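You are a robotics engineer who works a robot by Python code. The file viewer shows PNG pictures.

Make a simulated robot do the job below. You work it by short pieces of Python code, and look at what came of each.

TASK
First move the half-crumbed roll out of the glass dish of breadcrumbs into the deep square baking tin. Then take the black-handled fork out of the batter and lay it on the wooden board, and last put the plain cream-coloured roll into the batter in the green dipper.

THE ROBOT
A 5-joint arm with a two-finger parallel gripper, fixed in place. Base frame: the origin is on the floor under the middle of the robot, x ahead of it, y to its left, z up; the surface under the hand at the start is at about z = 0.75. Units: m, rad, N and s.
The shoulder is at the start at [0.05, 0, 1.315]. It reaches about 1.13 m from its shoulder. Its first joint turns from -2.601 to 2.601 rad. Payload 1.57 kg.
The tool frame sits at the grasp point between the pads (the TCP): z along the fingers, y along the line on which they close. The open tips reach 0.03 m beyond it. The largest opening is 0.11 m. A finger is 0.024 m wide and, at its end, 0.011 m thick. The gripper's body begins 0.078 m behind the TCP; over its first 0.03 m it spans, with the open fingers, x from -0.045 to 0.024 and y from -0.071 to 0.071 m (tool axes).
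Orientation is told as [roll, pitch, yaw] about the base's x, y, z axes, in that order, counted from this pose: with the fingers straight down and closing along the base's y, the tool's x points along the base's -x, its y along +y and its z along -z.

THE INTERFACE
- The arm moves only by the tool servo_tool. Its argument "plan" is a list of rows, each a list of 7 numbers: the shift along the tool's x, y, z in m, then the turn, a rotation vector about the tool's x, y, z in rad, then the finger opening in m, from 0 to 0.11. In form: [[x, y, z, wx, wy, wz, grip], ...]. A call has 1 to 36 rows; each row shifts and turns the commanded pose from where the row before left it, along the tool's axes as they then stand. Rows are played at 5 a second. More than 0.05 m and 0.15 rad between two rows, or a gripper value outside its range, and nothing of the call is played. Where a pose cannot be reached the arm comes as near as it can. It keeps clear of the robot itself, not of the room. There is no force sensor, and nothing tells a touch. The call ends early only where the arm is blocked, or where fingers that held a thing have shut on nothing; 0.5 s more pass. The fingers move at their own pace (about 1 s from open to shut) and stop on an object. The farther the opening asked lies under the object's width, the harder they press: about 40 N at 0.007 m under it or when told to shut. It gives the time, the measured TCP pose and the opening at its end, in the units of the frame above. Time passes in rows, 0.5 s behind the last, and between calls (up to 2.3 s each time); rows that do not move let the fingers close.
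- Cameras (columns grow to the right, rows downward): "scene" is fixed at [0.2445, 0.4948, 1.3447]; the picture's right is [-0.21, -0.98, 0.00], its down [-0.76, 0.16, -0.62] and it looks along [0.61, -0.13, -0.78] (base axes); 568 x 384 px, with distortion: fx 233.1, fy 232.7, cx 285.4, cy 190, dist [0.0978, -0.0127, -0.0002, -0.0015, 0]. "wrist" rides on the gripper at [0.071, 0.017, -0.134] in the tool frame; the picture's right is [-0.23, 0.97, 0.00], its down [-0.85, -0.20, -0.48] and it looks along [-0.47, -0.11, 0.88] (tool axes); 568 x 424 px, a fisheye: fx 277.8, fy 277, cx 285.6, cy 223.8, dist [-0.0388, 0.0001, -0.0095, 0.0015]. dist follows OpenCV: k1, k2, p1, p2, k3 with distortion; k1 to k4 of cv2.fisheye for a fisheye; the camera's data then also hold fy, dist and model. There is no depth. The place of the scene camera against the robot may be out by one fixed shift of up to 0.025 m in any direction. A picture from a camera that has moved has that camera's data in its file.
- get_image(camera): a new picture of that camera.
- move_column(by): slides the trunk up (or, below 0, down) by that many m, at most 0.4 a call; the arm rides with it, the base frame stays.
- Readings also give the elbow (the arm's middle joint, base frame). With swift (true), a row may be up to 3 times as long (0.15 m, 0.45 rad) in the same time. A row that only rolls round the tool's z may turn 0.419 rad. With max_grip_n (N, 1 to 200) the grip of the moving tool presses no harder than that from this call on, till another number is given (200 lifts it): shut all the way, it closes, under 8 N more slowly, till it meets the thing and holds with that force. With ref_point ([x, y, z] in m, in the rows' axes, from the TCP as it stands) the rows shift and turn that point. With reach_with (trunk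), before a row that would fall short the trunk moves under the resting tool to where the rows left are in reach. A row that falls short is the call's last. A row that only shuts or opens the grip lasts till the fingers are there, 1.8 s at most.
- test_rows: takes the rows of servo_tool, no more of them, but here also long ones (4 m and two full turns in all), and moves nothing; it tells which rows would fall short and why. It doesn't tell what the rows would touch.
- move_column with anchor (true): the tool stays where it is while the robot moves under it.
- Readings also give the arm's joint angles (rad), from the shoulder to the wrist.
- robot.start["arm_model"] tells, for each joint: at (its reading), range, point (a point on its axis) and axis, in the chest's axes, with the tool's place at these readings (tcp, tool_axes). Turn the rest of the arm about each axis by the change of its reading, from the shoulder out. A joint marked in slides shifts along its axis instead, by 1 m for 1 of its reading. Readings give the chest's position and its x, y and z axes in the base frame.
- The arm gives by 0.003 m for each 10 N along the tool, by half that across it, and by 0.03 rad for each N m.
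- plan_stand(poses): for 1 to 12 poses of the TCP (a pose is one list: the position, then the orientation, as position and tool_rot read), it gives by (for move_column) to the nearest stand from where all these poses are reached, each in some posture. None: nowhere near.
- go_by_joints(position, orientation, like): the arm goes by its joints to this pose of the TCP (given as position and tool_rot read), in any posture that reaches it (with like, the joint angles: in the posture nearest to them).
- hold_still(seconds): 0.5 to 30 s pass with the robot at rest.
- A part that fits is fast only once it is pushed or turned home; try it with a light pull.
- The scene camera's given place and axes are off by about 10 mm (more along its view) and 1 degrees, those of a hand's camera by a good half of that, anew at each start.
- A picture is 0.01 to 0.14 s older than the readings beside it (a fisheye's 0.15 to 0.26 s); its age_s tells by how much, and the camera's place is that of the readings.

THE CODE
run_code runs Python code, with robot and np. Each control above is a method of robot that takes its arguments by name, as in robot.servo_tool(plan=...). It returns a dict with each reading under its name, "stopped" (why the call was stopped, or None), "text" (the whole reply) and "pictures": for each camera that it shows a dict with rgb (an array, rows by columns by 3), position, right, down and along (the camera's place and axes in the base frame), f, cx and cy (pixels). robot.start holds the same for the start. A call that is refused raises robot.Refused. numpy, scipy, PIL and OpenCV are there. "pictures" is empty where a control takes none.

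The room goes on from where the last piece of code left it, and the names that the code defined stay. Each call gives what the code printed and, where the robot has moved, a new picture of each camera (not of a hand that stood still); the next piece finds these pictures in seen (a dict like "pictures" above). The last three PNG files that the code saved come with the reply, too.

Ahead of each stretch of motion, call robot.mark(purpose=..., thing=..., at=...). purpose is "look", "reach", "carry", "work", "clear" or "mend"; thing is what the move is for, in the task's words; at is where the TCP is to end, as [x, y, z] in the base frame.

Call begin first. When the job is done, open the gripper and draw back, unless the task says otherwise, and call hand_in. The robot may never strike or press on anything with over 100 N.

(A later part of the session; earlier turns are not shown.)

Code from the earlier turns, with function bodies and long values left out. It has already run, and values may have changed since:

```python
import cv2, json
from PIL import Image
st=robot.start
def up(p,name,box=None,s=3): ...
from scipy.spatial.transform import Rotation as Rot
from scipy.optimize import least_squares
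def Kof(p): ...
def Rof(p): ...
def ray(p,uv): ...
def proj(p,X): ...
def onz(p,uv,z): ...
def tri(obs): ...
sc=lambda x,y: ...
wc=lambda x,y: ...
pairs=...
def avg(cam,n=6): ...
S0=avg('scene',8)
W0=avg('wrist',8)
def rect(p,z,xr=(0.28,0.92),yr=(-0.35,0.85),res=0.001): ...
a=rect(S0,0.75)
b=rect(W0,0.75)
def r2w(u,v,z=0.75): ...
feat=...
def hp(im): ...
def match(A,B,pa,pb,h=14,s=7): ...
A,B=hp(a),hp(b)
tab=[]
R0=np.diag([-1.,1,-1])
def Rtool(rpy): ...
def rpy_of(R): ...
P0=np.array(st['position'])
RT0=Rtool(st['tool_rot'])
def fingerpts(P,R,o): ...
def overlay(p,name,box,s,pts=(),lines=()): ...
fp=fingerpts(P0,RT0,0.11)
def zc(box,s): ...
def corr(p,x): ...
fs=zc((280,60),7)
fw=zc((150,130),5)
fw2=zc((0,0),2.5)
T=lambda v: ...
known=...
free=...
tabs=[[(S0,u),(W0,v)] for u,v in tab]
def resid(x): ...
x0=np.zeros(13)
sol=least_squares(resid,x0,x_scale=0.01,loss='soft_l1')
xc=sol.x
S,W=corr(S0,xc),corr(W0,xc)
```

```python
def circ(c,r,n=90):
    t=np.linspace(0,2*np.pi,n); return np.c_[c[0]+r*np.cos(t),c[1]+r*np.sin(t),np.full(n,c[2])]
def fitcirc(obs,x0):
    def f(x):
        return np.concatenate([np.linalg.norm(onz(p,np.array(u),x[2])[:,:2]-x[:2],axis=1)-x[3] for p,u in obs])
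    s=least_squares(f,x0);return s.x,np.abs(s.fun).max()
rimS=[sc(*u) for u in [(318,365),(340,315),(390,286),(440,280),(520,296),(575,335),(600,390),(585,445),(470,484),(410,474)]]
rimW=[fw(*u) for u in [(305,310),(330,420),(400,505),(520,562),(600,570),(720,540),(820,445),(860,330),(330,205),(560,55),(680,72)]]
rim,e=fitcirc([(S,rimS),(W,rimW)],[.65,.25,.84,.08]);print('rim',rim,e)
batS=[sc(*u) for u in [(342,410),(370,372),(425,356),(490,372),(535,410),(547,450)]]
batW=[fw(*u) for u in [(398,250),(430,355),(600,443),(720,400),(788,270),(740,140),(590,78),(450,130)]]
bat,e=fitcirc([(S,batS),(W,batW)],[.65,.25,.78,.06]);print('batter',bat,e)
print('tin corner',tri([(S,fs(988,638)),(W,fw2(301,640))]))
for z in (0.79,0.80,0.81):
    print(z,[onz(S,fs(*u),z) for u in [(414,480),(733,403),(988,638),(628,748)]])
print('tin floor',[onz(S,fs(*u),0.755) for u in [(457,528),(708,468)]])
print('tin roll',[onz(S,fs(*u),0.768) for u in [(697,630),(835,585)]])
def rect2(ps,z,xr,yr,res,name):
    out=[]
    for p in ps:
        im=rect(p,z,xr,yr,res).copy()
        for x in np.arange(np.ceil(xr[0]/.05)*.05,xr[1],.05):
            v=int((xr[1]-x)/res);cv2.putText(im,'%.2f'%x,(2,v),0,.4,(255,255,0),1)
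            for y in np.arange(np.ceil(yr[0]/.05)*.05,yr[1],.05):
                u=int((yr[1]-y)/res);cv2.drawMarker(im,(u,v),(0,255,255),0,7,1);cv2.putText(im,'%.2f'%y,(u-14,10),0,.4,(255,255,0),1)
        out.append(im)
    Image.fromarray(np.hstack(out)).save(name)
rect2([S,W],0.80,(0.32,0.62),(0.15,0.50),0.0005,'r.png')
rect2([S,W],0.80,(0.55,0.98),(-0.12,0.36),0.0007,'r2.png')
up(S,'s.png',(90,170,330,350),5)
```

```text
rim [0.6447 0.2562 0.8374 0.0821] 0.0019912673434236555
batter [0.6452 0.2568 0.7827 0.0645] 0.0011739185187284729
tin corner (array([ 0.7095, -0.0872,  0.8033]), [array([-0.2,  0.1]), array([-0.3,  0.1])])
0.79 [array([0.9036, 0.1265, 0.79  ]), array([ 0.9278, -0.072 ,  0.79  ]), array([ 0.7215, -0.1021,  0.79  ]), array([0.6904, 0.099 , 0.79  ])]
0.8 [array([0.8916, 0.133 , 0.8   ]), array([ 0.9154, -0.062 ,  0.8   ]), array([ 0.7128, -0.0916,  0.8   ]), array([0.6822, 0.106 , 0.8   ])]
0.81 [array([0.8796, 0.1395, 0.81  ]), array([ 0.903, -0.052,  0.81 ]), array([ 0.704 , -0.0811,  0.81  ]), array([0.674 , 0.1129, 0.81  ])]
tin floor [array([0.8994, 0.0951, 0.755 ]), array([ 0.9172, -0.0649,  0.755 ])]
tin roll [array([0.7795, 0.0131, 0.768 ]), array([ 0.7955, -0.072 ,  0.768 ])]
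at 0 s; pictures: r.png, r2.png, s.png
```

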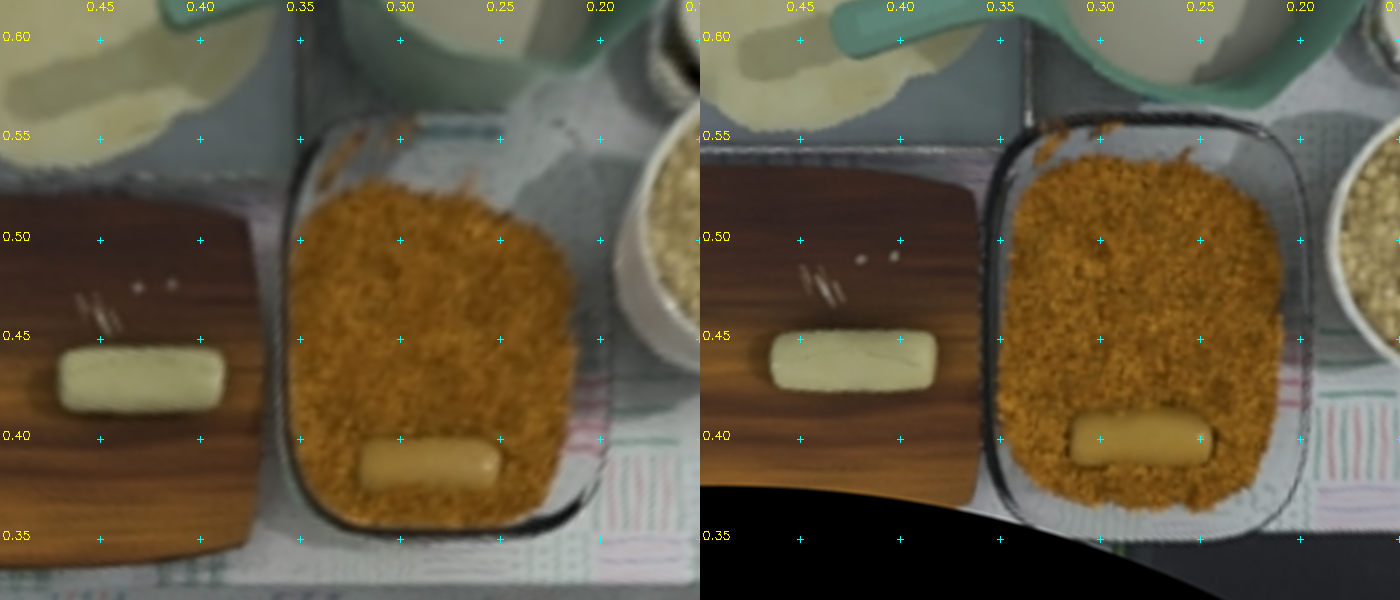

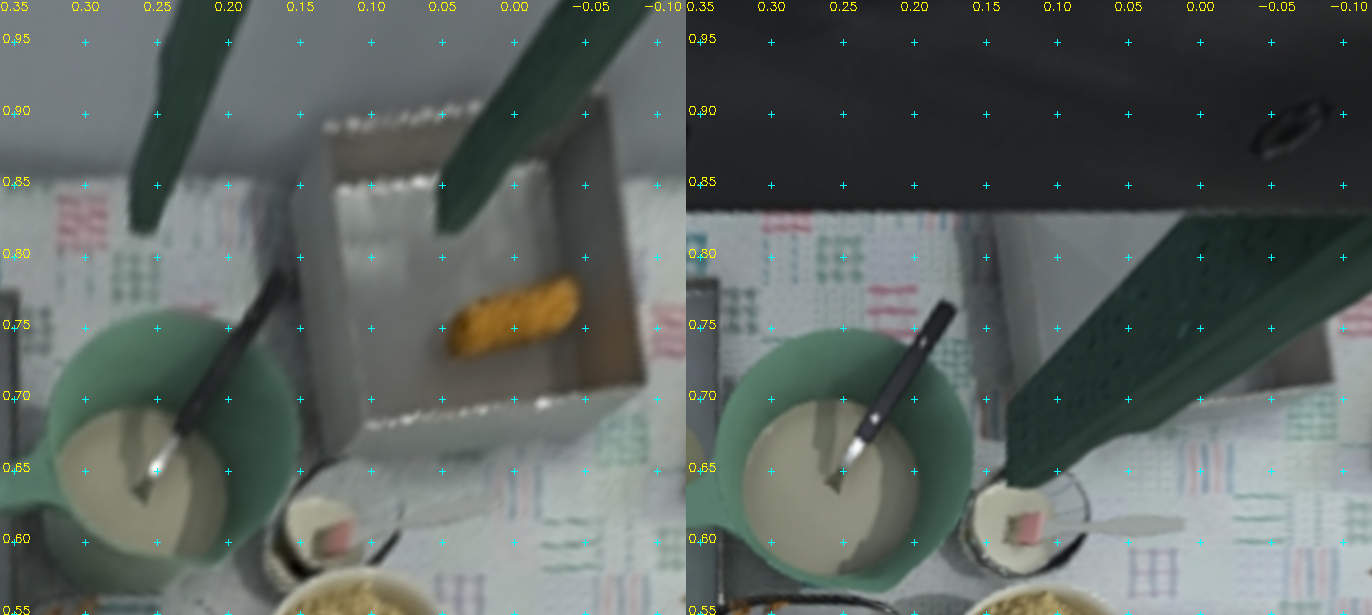

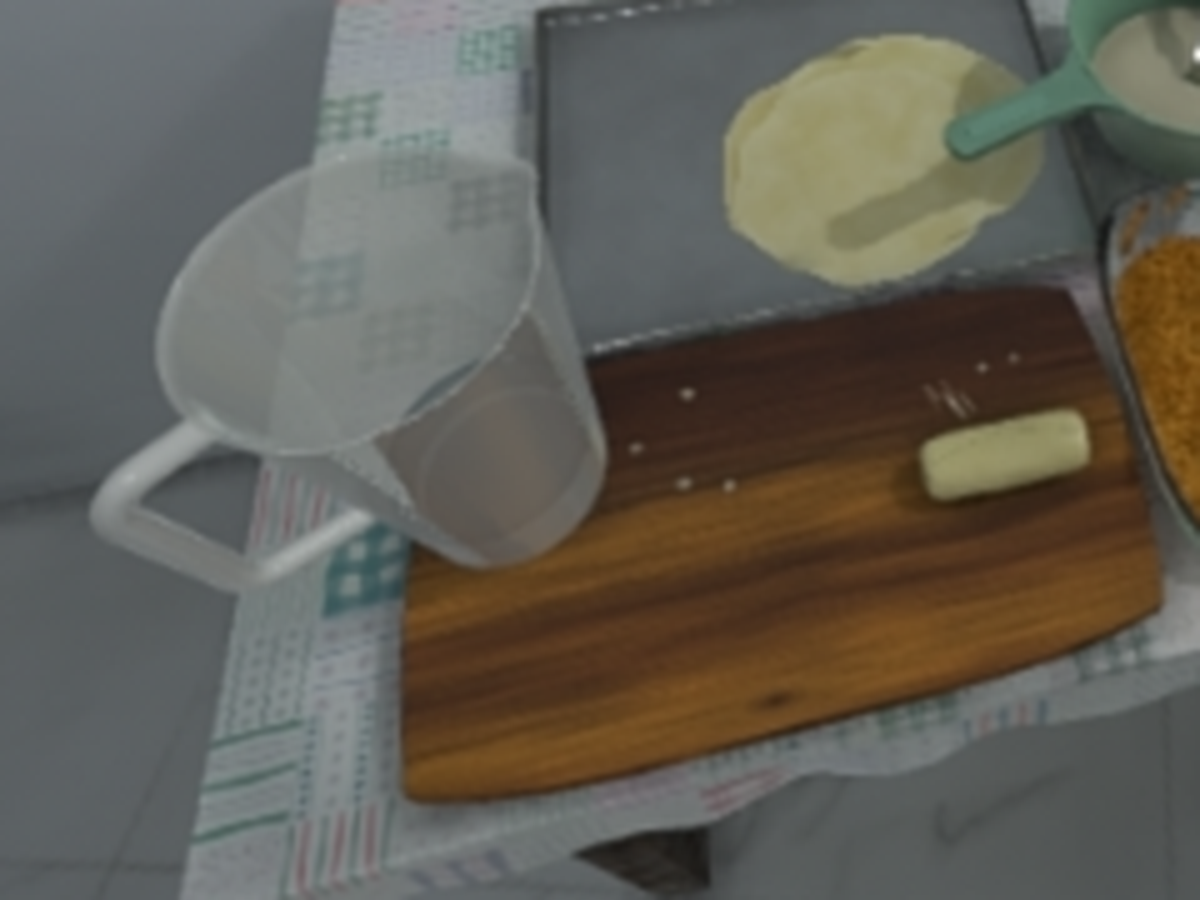

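```python
def zscan(p,q,xy,h=0.015,zs=np.arange(0.745,0.81,0.001),sig=(1.5,8)):
    out=[]
    for z in zs:
        ims=[]
        for c in (p,q):
            f=rect(c,z,(xy[0]-h,xy[0]+h),(xy[1]-h,xy[1]+h),0.001).astype(np.float32).mean(2)
            f=cv2.GaussianBlur(f,(0,0),sig[0])-cv2.GaussianBlur(f,(0,0),sig[1]); ims.append((f-f.mean())/f.std())
        out.append((ims[0]*ims[1]).mean())
    i=np.argmax(out);return round(zs[i],4),round(float(out[i]),2)
for xy in [(0.43,0.28),(0.43,0.25),(0.43,0.31),(0.46,0.28),(0.49,0.29),(0.385,0.32),(0.395,0.24)]: print(xy,zscan(S,W,xy))
for xy in [(0.48,0.445),(0.465,0.58),(0.49,0.415)]: print('board',xy,zscan(S,W,xy,0.02))
print('wall foot',onz(S,(0,291),0),onz(S,(100,270),0))
js=zc((90,170),5)
jr=[js(*u) for u in [(160,340),(200,240),(310,167),(400,155),(535,270),(480,360),(380,432),(290,452),(200,415)]]
for z in (0.92,0.95,0.98):
    X=onz(S,np.array(jr),z); s=least_squares(lambda x:np.linalg.norm(X[:,:2]-x[:2],axis=1)-x[2],[.5,.7,.07]);print(z,s.x)
print(onz(S,np.array([js(605,460),js(490,567),js(570,535),js(420,540)]),0.768))
L=0.2379
def pose(r): return np.array(r['position']),Rtool(r['tool_rot'])
def frame(n,yaw):
    # n: unit vector from the tips to the wrist; yaw: tool x lies in the vertical plane of yaw, as near as can be
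    z=-np.array(n,float);z/=np.linalg.norm(z)
    xh=-np.array([np.cos(yaw),np.sin(yaw),0]); y=np.cross(z,xh);y/=np.linalg.norm(y)
    return np.stack([np.cross(y,z),y,z],1)
def nvec(nx,ny): return np.array([nx,ny,np.sqrt(1-nx*nx-ny*ny)])
def wrist_of_tip(tip,R): return np.array(tip)-R[:,2]*(L+0.03)
def plan_to(r,Wxy,R1,g1,g0=None,v=0.04,w=0.12,nmin=2):
    P,R=pose(r);Wc=P-R[:,2]*L
    if g0 is None:g0=g1
    pol=lambda p:np.array([np.hypot(p[0]-.05,p[1]),np.arctan2(p[1],p[0]-.05)])
    a0,a1=pol(Wc),pol(Wxy);rv=Rot.from_matrix(R.T@R1).as_rotvec()
    for n in range(nmin,37):
        rows=[];p,Rp=P,R
        for i in range(1,n+1):
            t=i/n;s=0.35*t+0.65*(3*t*t-2*t**3)
            xy=Wc[:2]+(np.array(Wxy[:2])-Wc[:2])*s; q=pol(xy); q[0]=max(q[0],min(a0[0],a1[0],0.535))
            Ri=R@Rot.from_rotvec(rv*s).as_matrix()
            pi=np.array([.05+q[0]*np.cos(q[1]),q[0]*np.sin(q[1]),Wc[2]])+Ri[:,2]*L
            rows.append([*(Rp.T@(pi-p)),*Rot.from_matrix(Rp.T@Ri).as_rotvec(),g0+(g1-g0)*s]);p,Rp=pi,Ri
        rows=np.array(rows)
        if np.linalg.norm(rows[:,:3],axis=1).max()<=v and np.linalg.norm(rows[:,3:6],axis=1).max()<=w:break
    return rows.tolist(),p
R1=frame(nvec(0.17,0.29),np.pi/2);tip1=np.array([0.395,0.277,0.775]);W1=wrist_of_tip(tip1,R1)
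print(W1,np.hypot(W1[0]-.05,W1[1]),R1)
rows,pe=plan_to(st,W1,R1,0.042,0.11,w=0.14);print(len(rows),pe)
print(robot.test_rows(plan=rows)['text'])
print(robot.plan_stand(poses=[[*(tip1-0.03*R1[:,2]),*rpy_of(R1)]])['text'])
```

```text
(0.43, 0.28) (np.float64(0.781), 0.49)
(0.43, 0.25) (np.float64(0.78), 0.56)
(0.43, 0.31) (np.float64(0.777), 0.33)
(0.46, 0.28) (np.float64(0.783), 0.62)
(0.49, 0.29) (np.float64(0.78), 0.77)
(0.385, 0.32) (np.float64(0.782), 0.69)
(0.395, 0.24) (np.float64(0.779), 0.91)
board (0.48, 0.445) (np.float64(0.769), 0.95)
board (0.465, 0.58) (np.float64(0.77), 0.95)
board (0.49, 0.415) (np.float64(0.769), 0.93)
wall foot [0.9228 1.7947 0.    ] [0.9192 1.3712 0.    ]
0.92 [0.5154 0.6878 0.0687]
0.95 [0.4954 0.6746 0.064 ]
0.98 [0.4754 0.6614 0.0593]
[[0.4842 0.6251 0.768 ]
 [0.4443 0.6778 0.768 ]
 [0.4505 0.6418 0.768 ]
 [0.4651 0.7102 0.768 ]]
[0.4405 0.3547 1.0273] 0.527569464933292 [[ 0.0515 -0.9841 -0.17  ]
 [-0.957   0.     -0.29  ]
 [ 0.2854  0.1776 -0.9418]]
16 [0.4001 0.2857 1.0911]
every row is in reach
by: None
at 0 s; pictures: scene, wrist
```

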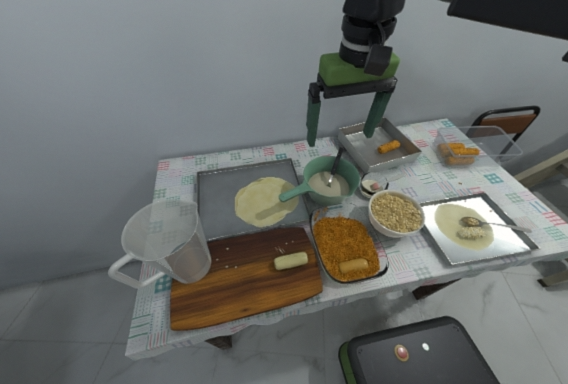

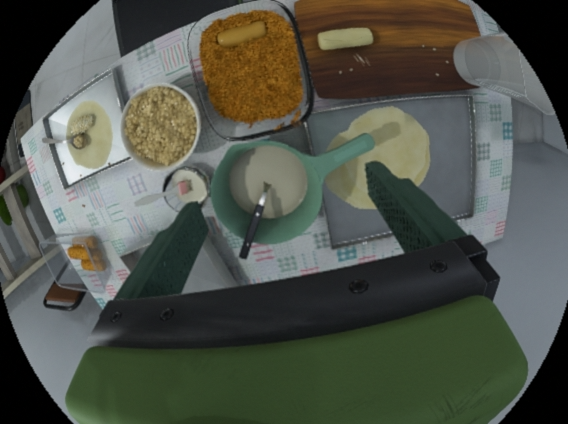

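```python
d=R1.T@np.array([0,0,W1[2]-1.315])
print(robot.test_rows(plan=rows+[[*d,0,0,0,0.042]])['text'])
rect2([S,W],0.779,(0.34,0.48),(0.20,0.36),0.00025,'r.png')
```

```text
would fall short: row 17 (row 17: joint 2 at its end (1 is at the shoulder); short by 0.287 m and 0.0 rad; no clear posture reaches the last pose from here; with reach_with the robot looks for a place from which the rows are in reach)
at 0 s; pictures: scene, wrist, r.png
```

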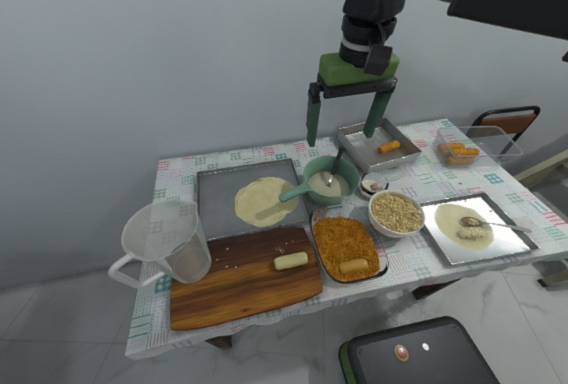

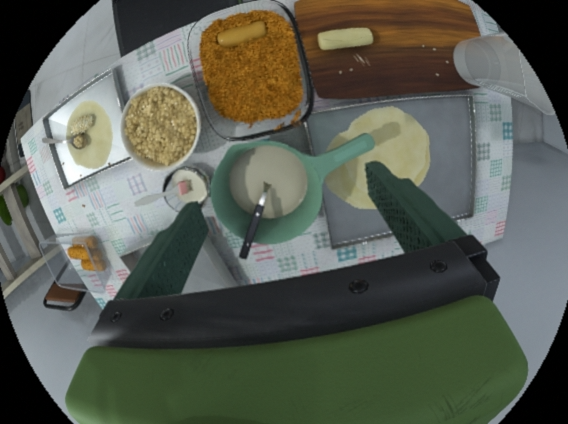

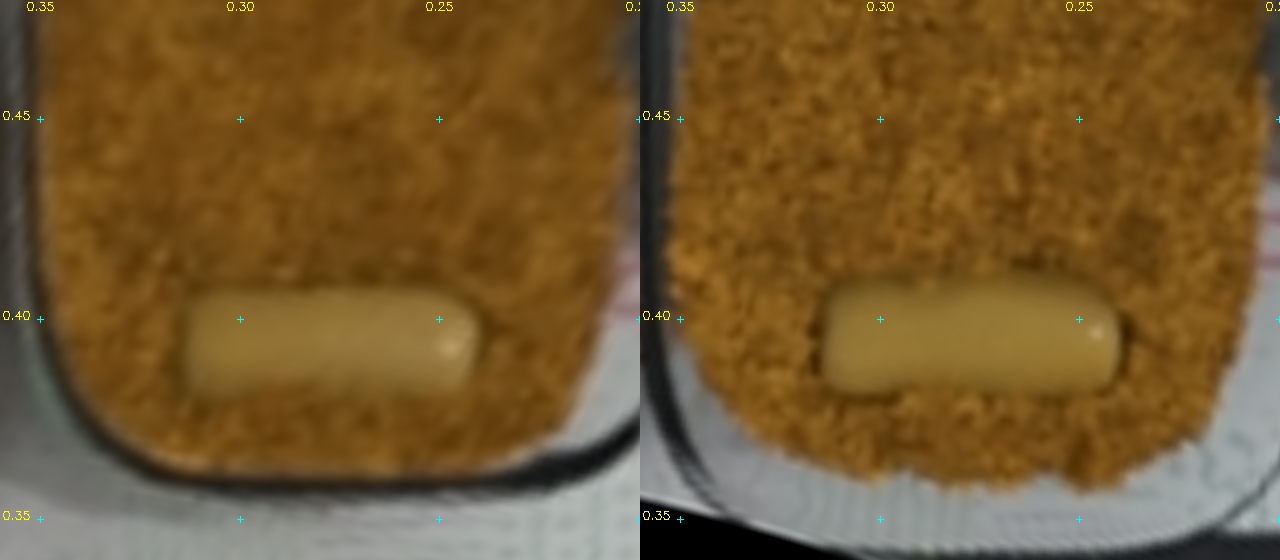

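```python
d=R1.T@np.array([0,0,-0.3])
print(robot.test_rows(plan=rows+[[*d,0,0,0,0.042]])['text'])
def show(r):
    P,R=pose(r);print('stopped',r['stopped'],'t',r['time_s'],'tcp',P,'tip',P+0.03*R[:,2],'rot',r['tool_rot'],'open',r['opening'],'q',r['joint angles'],'chest',r['chest position'])
robot.mark(purpose='reach',thing='half-crumbed roll',at=(tip1-0.03*R1[:,2]).tolist())
rows,pe=plan_to(st,W1,R1,0.044,0.11,w=0.14)
r=robot.servo_tool(plan=rows);show(r)
S1=avg('scene',4);W1p=avg('wrist',4);r1=r
r=robot.move_column(by=-0.225);show(r)
S2=avg('scene',4);W2p=avg('wrist',4);r2=r
up(W2p,'w.png',None,2.5)
```

```text
would fall short: row 17 (row 17: joint 2 at its end (1 is at the shoulder); short by 0.299 m and 0.0 rad; the last pose is in reach with the trunk moved by -0.3 m; with reach_with the robot looks for a place from which the rows are in reach)
stopped None t 4.0 tcp [0.4009 0.2861 1.0903] tip [0.3958 0.2774 1.0621] rot [0.187, 0.29, 1.626] open 0.0432 q [-0.738, 0.0, 0.0, 0.009, -0.106, -1.897, -0.88] chest [-0.0007, 0.0001, 1.3152]
stopped None t 7.2 tcp [0.4002 0.2862 0.8658] tip [0.3951 0.2775 0.8376] rot [0.187, 0.29, 1.626] open 0.0432 q [-0.738, 0.0, 0.0, 0.009, -0.106, -1.897, -0.88] chest [-0.0001, 0.0006, 1.0904]
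at 7 s; pictures: scene, wrist, w.png
```

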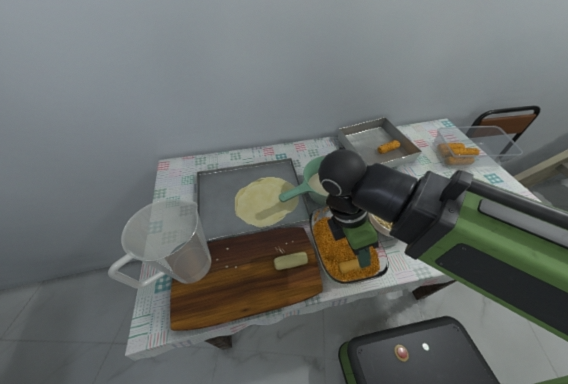

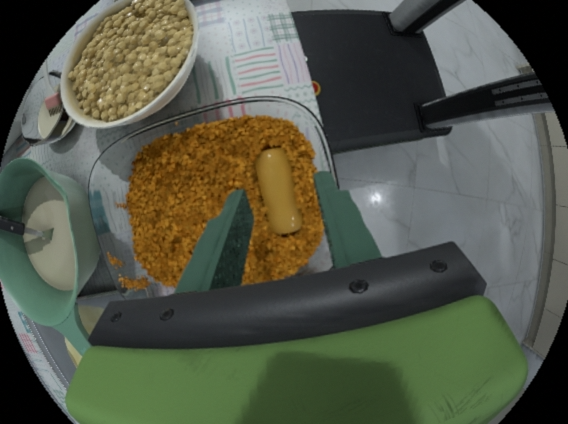

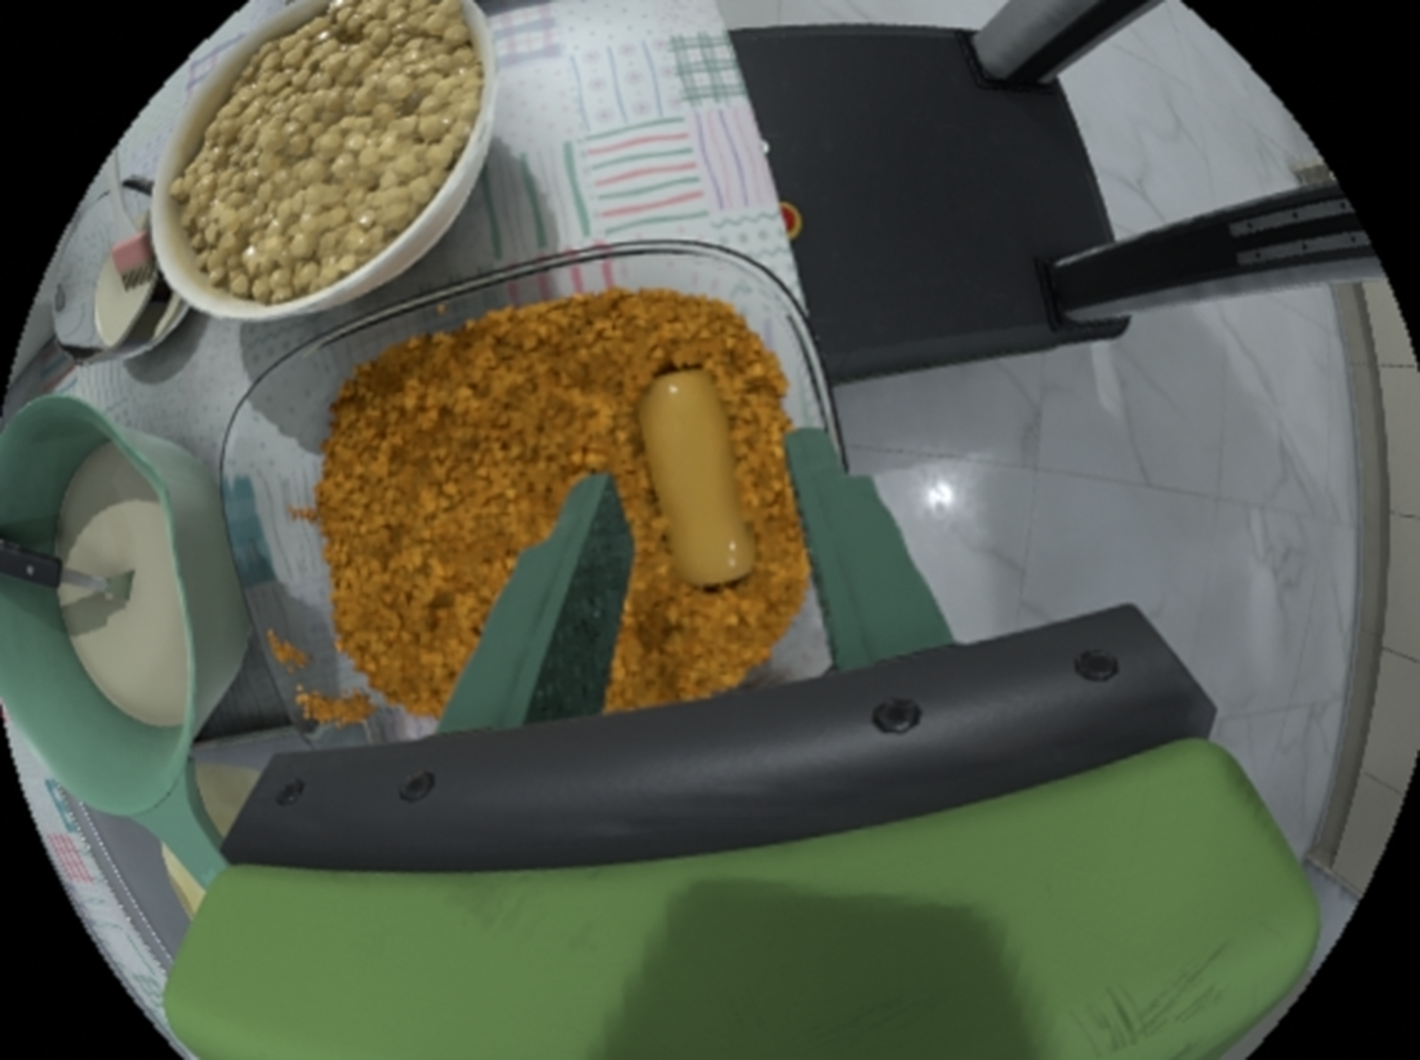

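```python
Wa,Wb=corr(W1p,xc),corr(W2p,xc)
rect2([W,Wa,Wb],0.779,(0.32,0.48),(0.20,0.36),0.0003,'r.png')
Image.fromarray(np.vstack([rect(W,0.752),rect(Wa,0.752),rect(Wb,0.752)])).save('r2.png')
up(W1p,'w.png',None,2.5)
```

```text
at 7 s; pictures: r.png, r2.png, w.png
```

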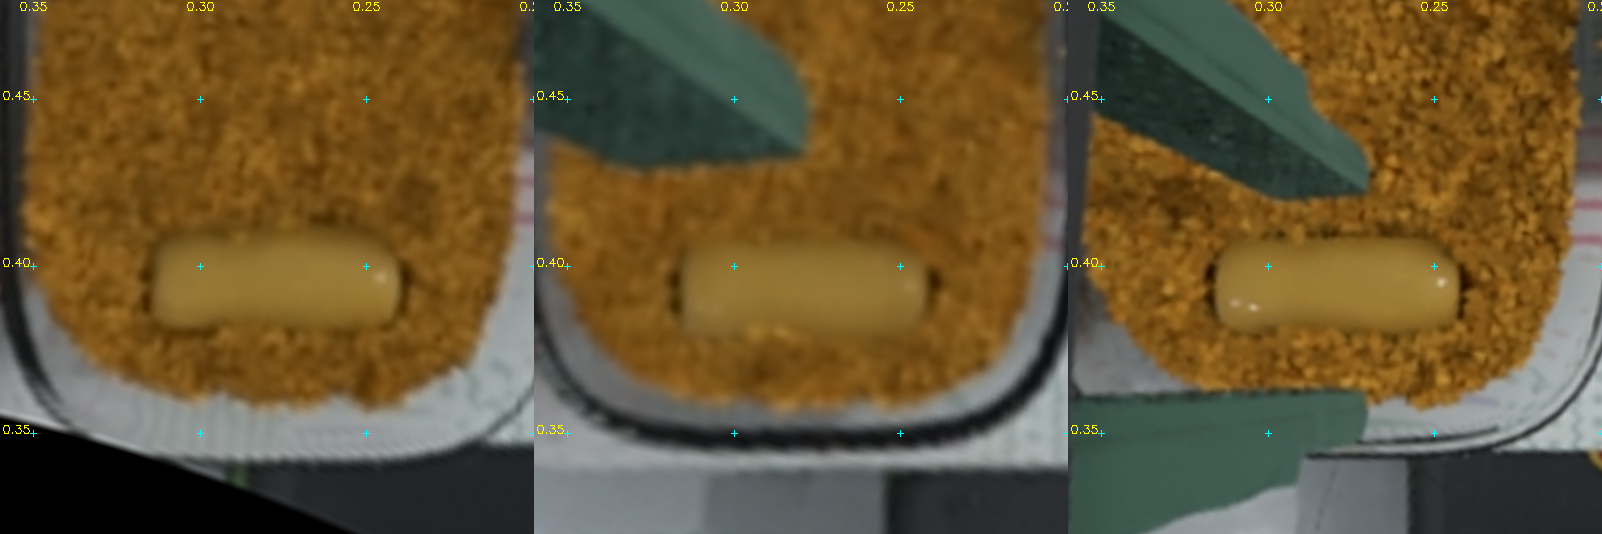

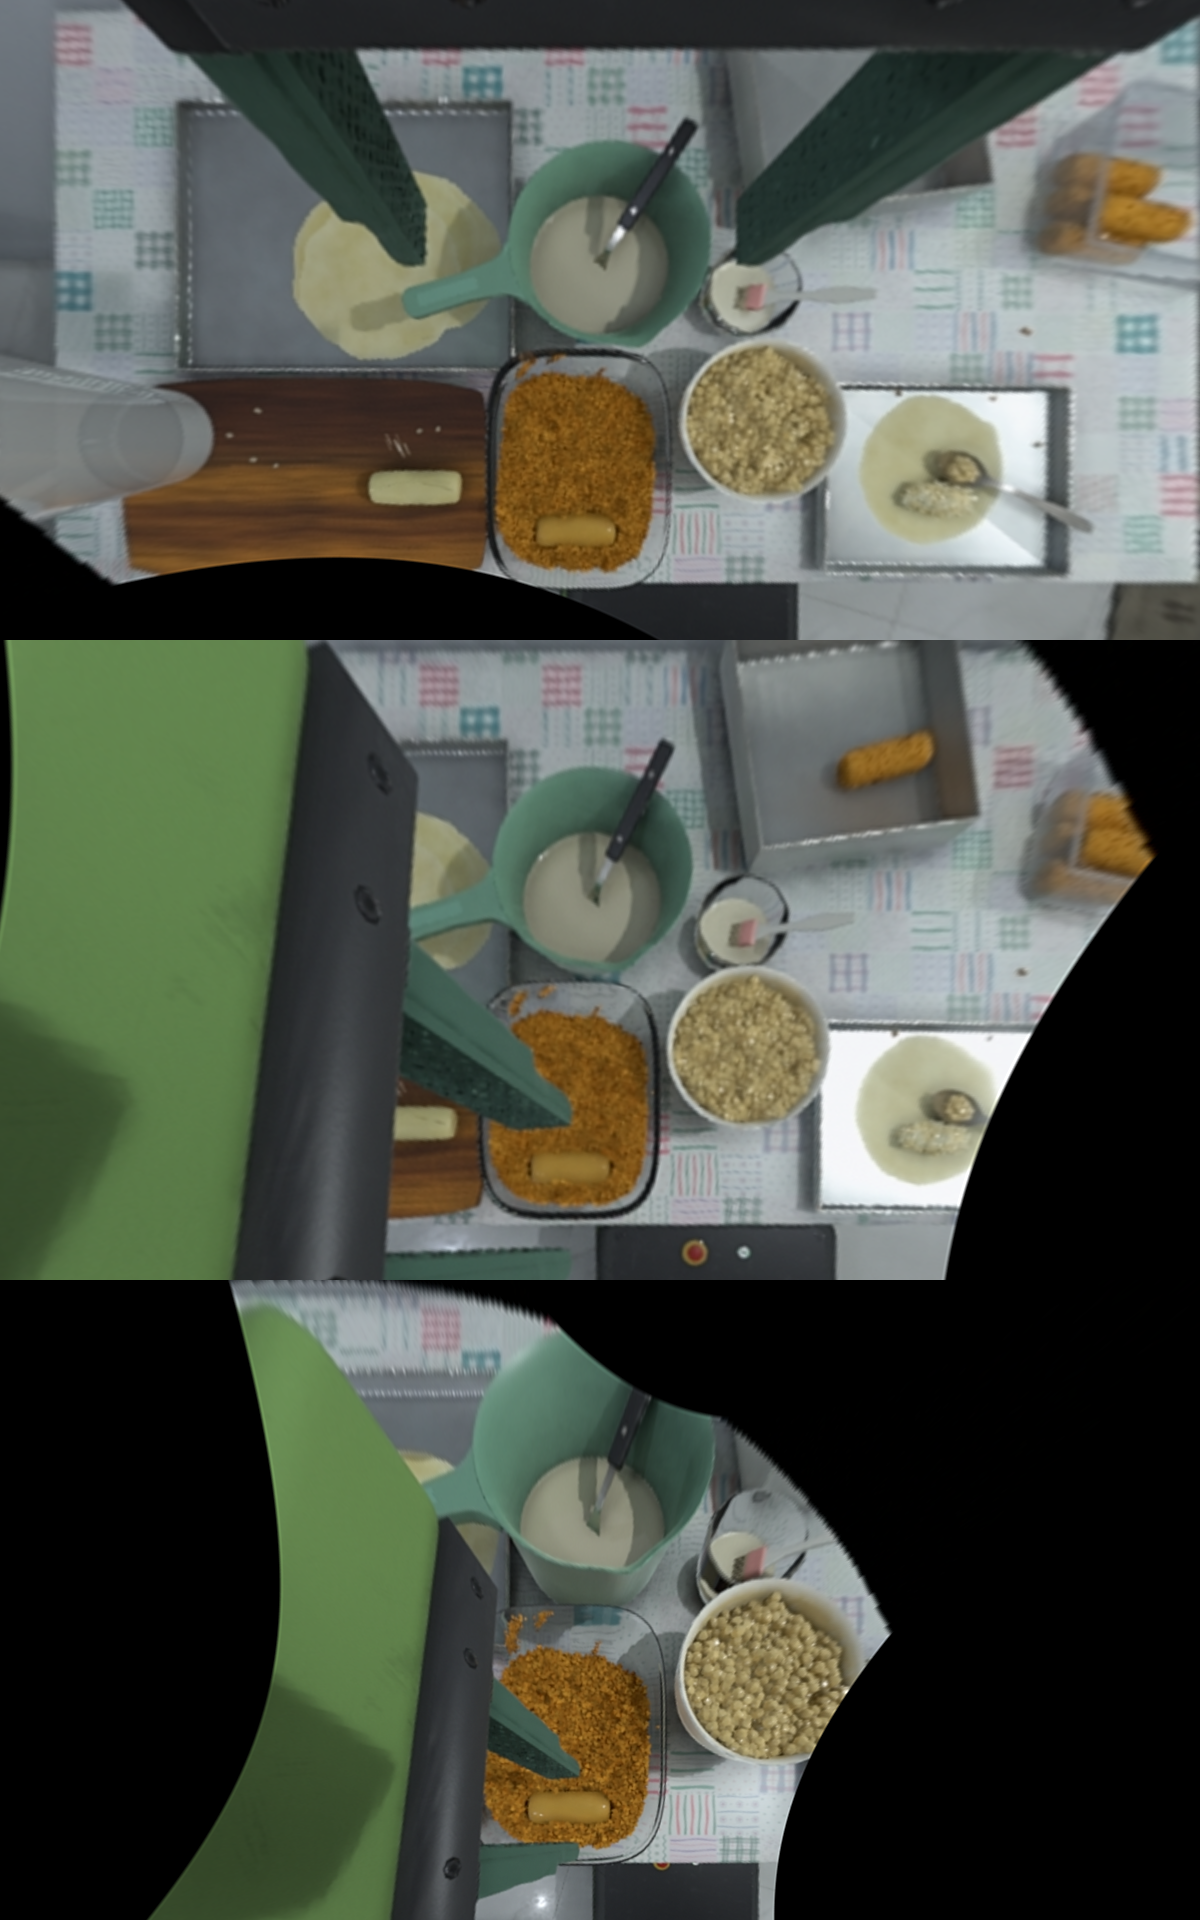

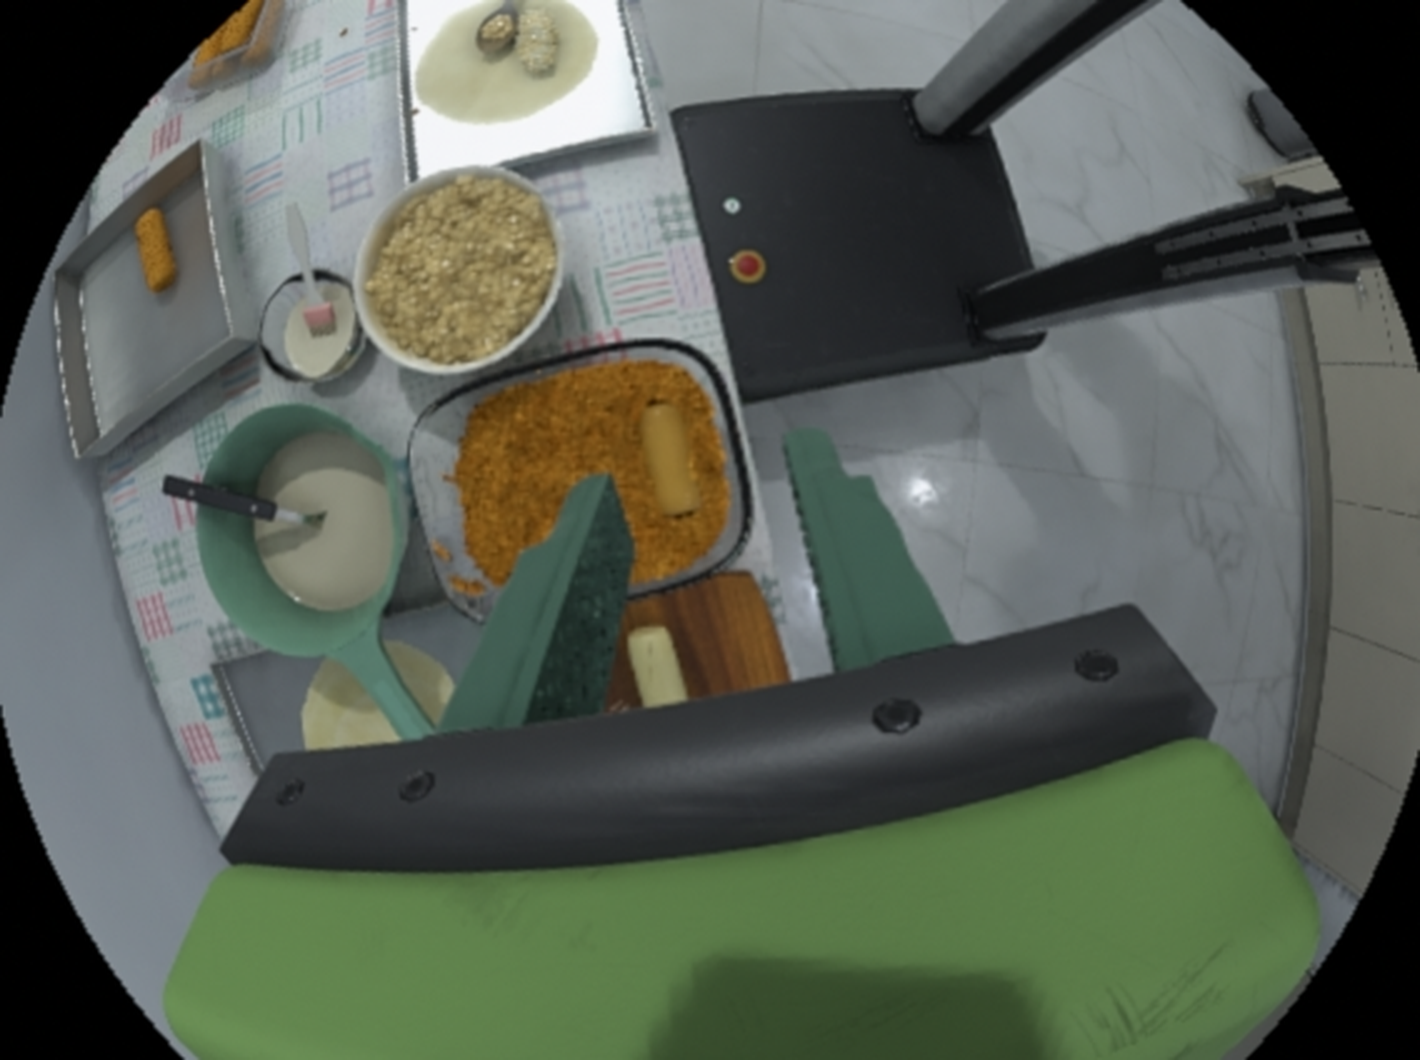

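```python
raws=[W0,S0,W1p,W2p]
RI=[hp(rect(corr(p,xc),0.752)) for p in raws]
F={(482,80):[1,2,3],(606,85):[2],(852,330):[1,2],(1025,331):[1,2],(1016,128):[2],(930,287):[1,2],(975,338):[1,2],(698,532):[2,3],(746,567):[1,2,3],(742,532):[1,2,3],(700,566):[1,2,3],(1138,333):[1],(1140,428):[1],(73,167):[1],(73,45):[1],(1012,185):[1,2],(575,85):[2],(660,75):[2]}
tabs=[]
for pa,js_ in F.items():
    o=[(W0,proj(corr(W0,xc),r2w(*pa,0.752)))]
    for j in js_:
        q,c=match(RI[0],RI[j],pa,pa,h=13)
        print(pa,j,None if q is None else np.round(np.array(q)-pa,1),round(float(c),2))
        if q and c>0.7:o.append((raws[j],proj(corr(raws[j],xc),r2w(*q,0.752))))
    if len(o)>1:tabs.append(o)
sol=least_squares(resid,xc,x_scale=0.01,loss='soft_l1');xc=sol.x
print(xc,sol.cost,np.sqrt(np.diag(np.linalg.inv(sol.jac.T@sol.jac))))
S,W,Wa,Wb=[corr(p,xc) for p in (S0,W0,W1p,W2p)]
for xy in [(0.425,0.25),(0.46,0.25),(0.49,0.27),(0.395,0.32),(0.395,0.235),(0.38,0.25)]: print(xy,zscan(W,Wb,xy,0.012,sig=(1,6)),zscan(W,Wa,xy,0.012,sig=(1,6)))
rect2([W,Wa,Wb],0.779,(0.32,0.48),(0.20,0.36),0.0003,'r.png')
rect2([S,W,Wa,Wb],0.795,(0.32,0.58),(0.18,0.38),0.0005,'r2.png')
```

```text
(482, 80) 1 [-0.4 -0.2] 0.89
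(482, 80) 2 [-2.8  1.2] 0.98
(482, 80) 3 [-1.  6.] 0.5
(606, 85) 2 [-2.6  0.8] 0.93
(852, 330) 1 [-0.2 -0.5] 0.9
(852, 330) 2 [-2.6  1.2] 0.98
(1025, 331) 1 [-0.5 -0.4] 0.96
(1025, 331) 2 [-3.9  1. ] 0.99
(1016, 128) 2 [4.8 2.7] 0.23
(930, 287) 1 [-0.   0.2] 0.94
(930, 287) 2 [-1.6  1.1] 0.99
(975, 338) 1 [-0.4  0.2] 0.96
(975, 338) 2 [-2.9  1.2] 0.99
(698, 532) 2 [-2.2  1.5] 0.97
(698, 532) 3 [-4.4  1. ] 0.94
(746, 567) 1 [-0.2 -0.4] 0.98
(746, 567) 2 [-2.1  1.2] 0.99
(746, 567) 3 [-5.5  0. ] 0.98
(742, 532) 1 [-0.1  0.3] 0.94
(742, 532) 2 [-1.9  1.6] 0.92
(742, 532) 3 [-5.3  1. ] 0.97
(700, 566) 1 [-0.7 -0.3] 0.99
(700, 566) 2 [-2.5  1.5] 0.99
(700, 566) 3 [-4.7  0.3] 1.0
(1138, 333) 1 [0.1 0.1] 0.97
(1140, 428) 1 [0.6 0.6] 0.96
(73, 167) 1 [ 0.3 -0.5] 0.95
(73, 45) 1 [ 1.4 -0.4] 0.8
(1012, 185) 1 None 0.0
(1012, 185) 2 [-5.8 -5.4] 0.42
(575, 85) 2 [-2.9  2. ] 0.95
(660, 75) 2 None 0.0
[-0.0006  0.0104 -0.0311 -0.0116  0.0155  0.0105  0.0036  0.0032  0.0033 -0.0054 -0.0075  0.0123  0.743 ] 15.825921294640157 [0.0013 0.0014 0.0018 0.0023 0.0022 0.0026 0.0005 0.0005 0.0011 0.0017 0.0016 0.0028 0.0025]
(0.425, 0.25) (np.float64(0.774), 0.73) (np.float64(0.771), 0.57)
(0.46, 0.25) (np.float64(0.773), 0.59) (np.float64(0.77), 0.57)
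(0.49, 0.27) (np.float64(0.779), 0.4) (np.float64(0.774), 0.45)
(0.395, 0.32) (np.float64(0.775), 0.87) (np.float64(0.772), 0.87)
(0.395, 0.235) (np.float64(0.774), 0.93) (np.float64(0.773), 0.92)
(0.38, 0.25) (np.float64(0.775), 0.91) (np.float64(0.771), 0.81)
at 7 s; pictures: r.png, r2.png
```

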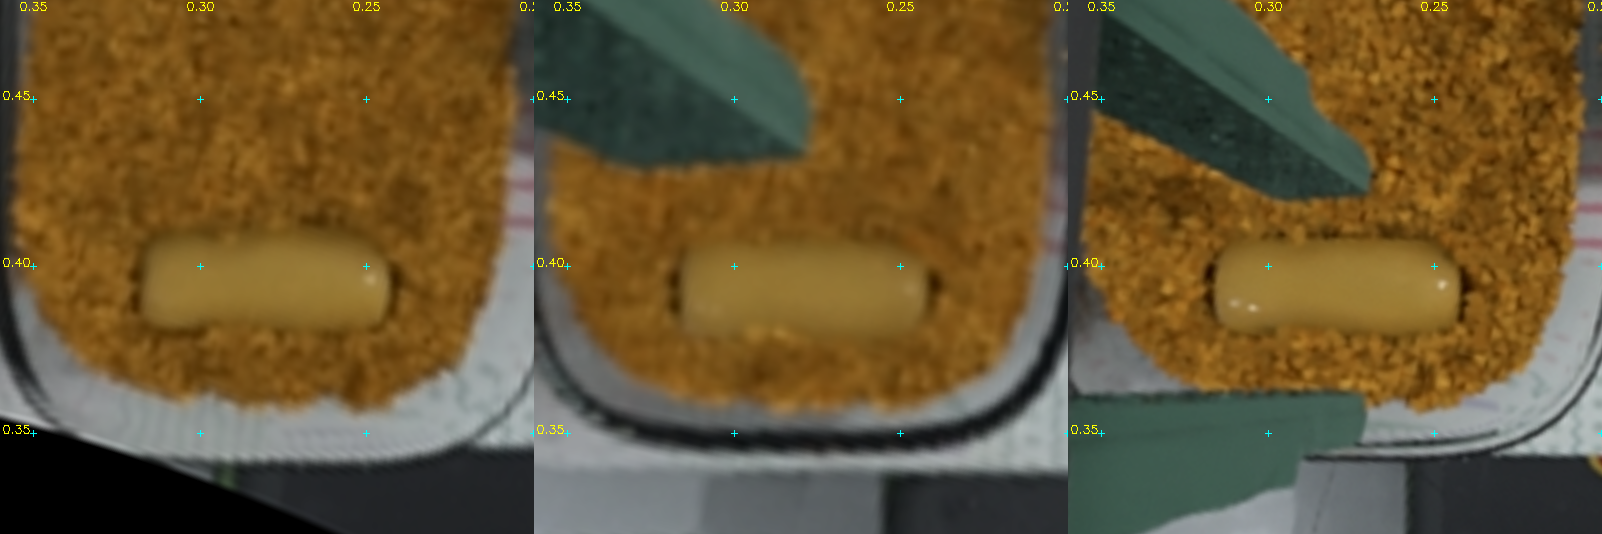

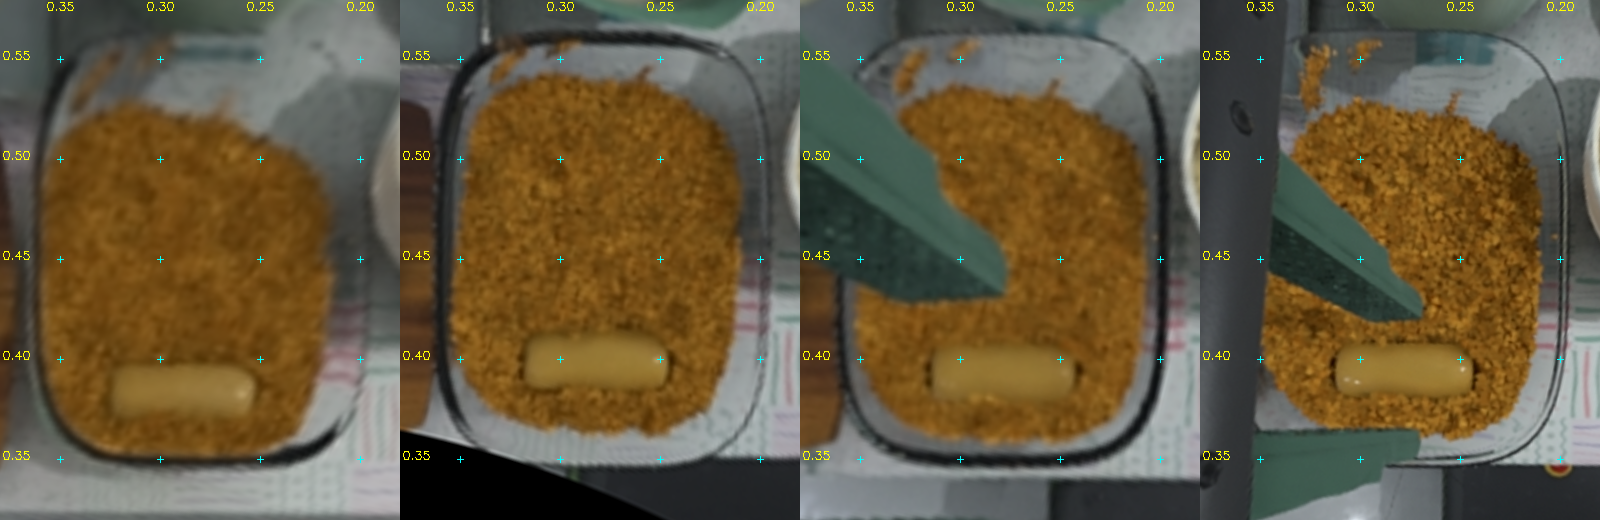

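```python
r=robot.move_column(by=-0.069);show(r)
W3p=avg('wrist',2);up(W3p,'w0.png',None,2)
if r['stopped'] is None:
    r=robot.servo_tool(plan=[[0,0,0,0,0,0,0.0]],max_grip_n=6);show(r)
W4p=avg('wrist',3);up(W4p,'w.png',None,2);r4=r
```

```text
stopped None t 8.6 tcp [0.3995 0.2857 0.7974] tip [0.3945 0.277  0.7691] rot [0.184, 0.29, 1.624] open 0.0432 q [-0.738, 0.0, 0.0, 0.007, -0.106, -1.897, -0.878] chest [-0.0006, 0.0002, 1.0196]
stopped None t 10.6 tcp [0.4013 0.2862 0.7962] tip [0.3963 0.2775 0.7679] rot [0.184, 0.29, 1.624] open 0.0242 q [-0.738, 0.0, 0.0, 0.007, -0.106, -1.895, -0.88] chest [-0.0005, 0.0002, 1.0196]
at 12 s; pictures: scene, wrist, w0.png, w.png
```

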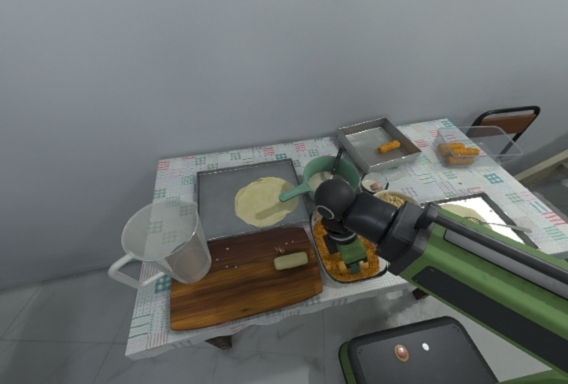

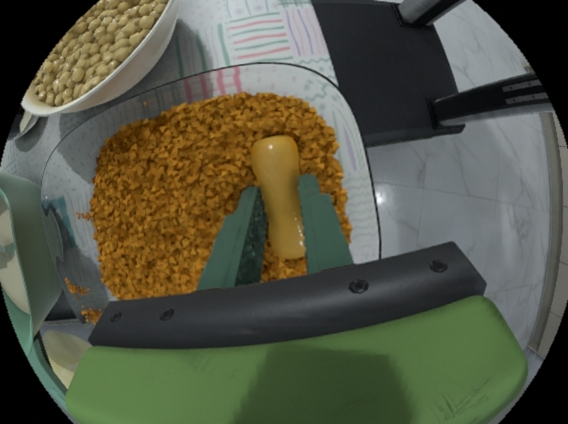

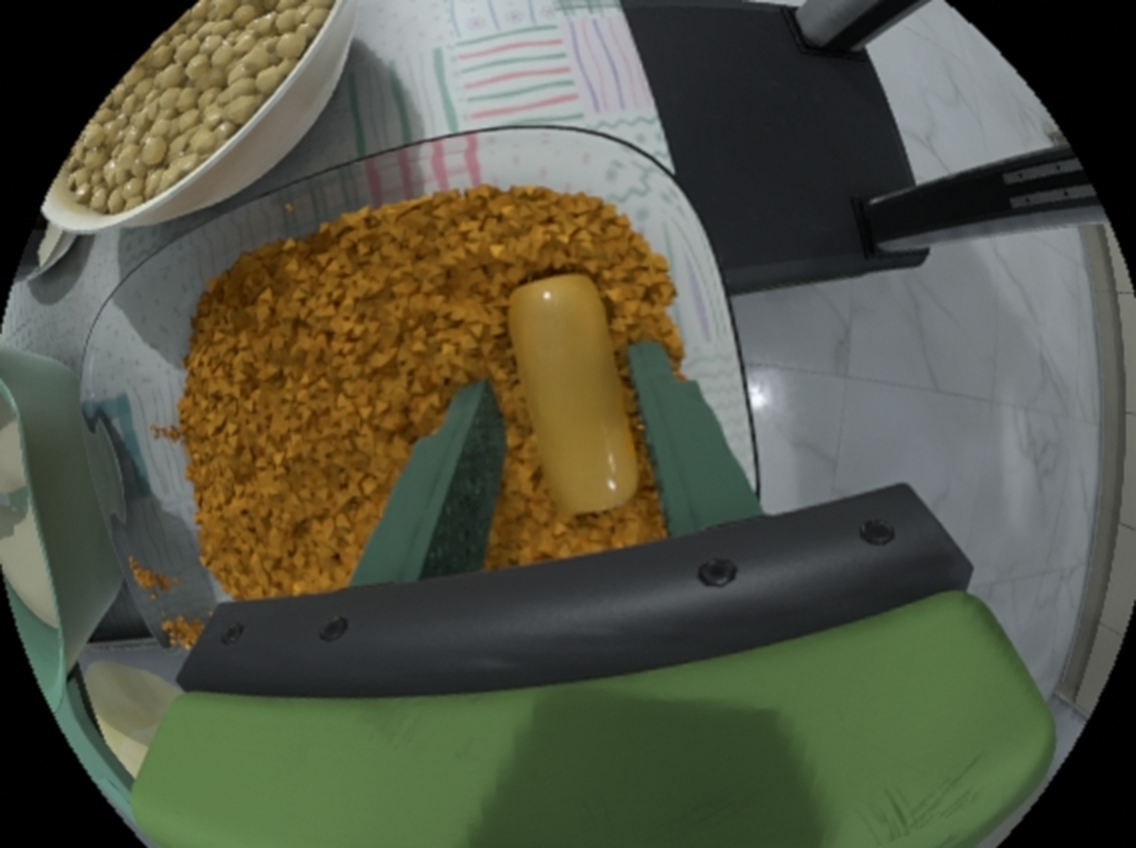

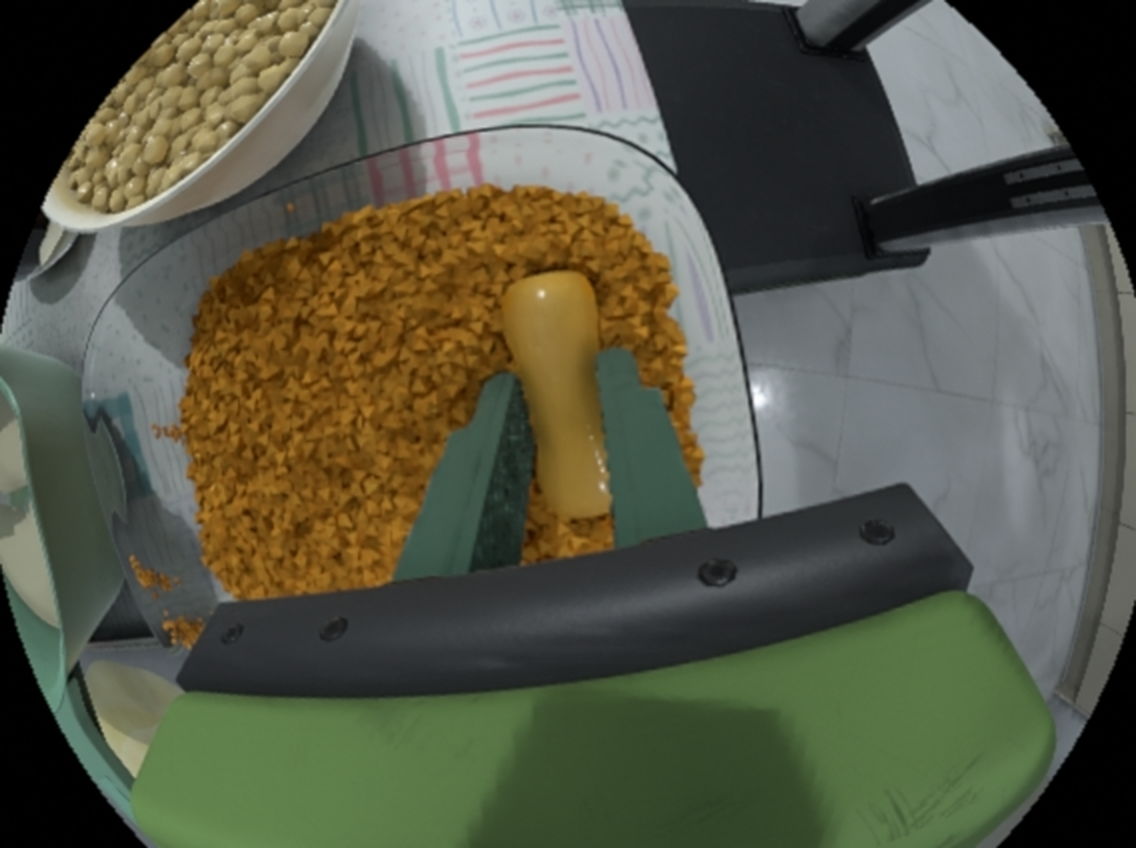

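```python
robot.mark(purpose='carry',thing='half-crumbed roll',at=[0.79,0.07,0.79])
r=robot.move_column(by=0.135);show(r)
W5p=avg('wrist',3);S5=avg('scene',3);r5=r
up(W5p,'w.png',None,2.5);up(S5,'s.png',(240,100,480,310),5)
```

```text
stopped None t 14.1 tcp [0.4005 0.2861 0.9307] tip [0.3954 0.2774 0.9024] rot [0.189, 0.287, 1.629] open 0.0209 q [-0.737, 0.0, 0.0, 0.009, -0.105, -1.899, -0.881] chest [-0.0006, -0.0007, 1.155]
at 16 s; pictures: scene, wrist, w.png, s.png
```

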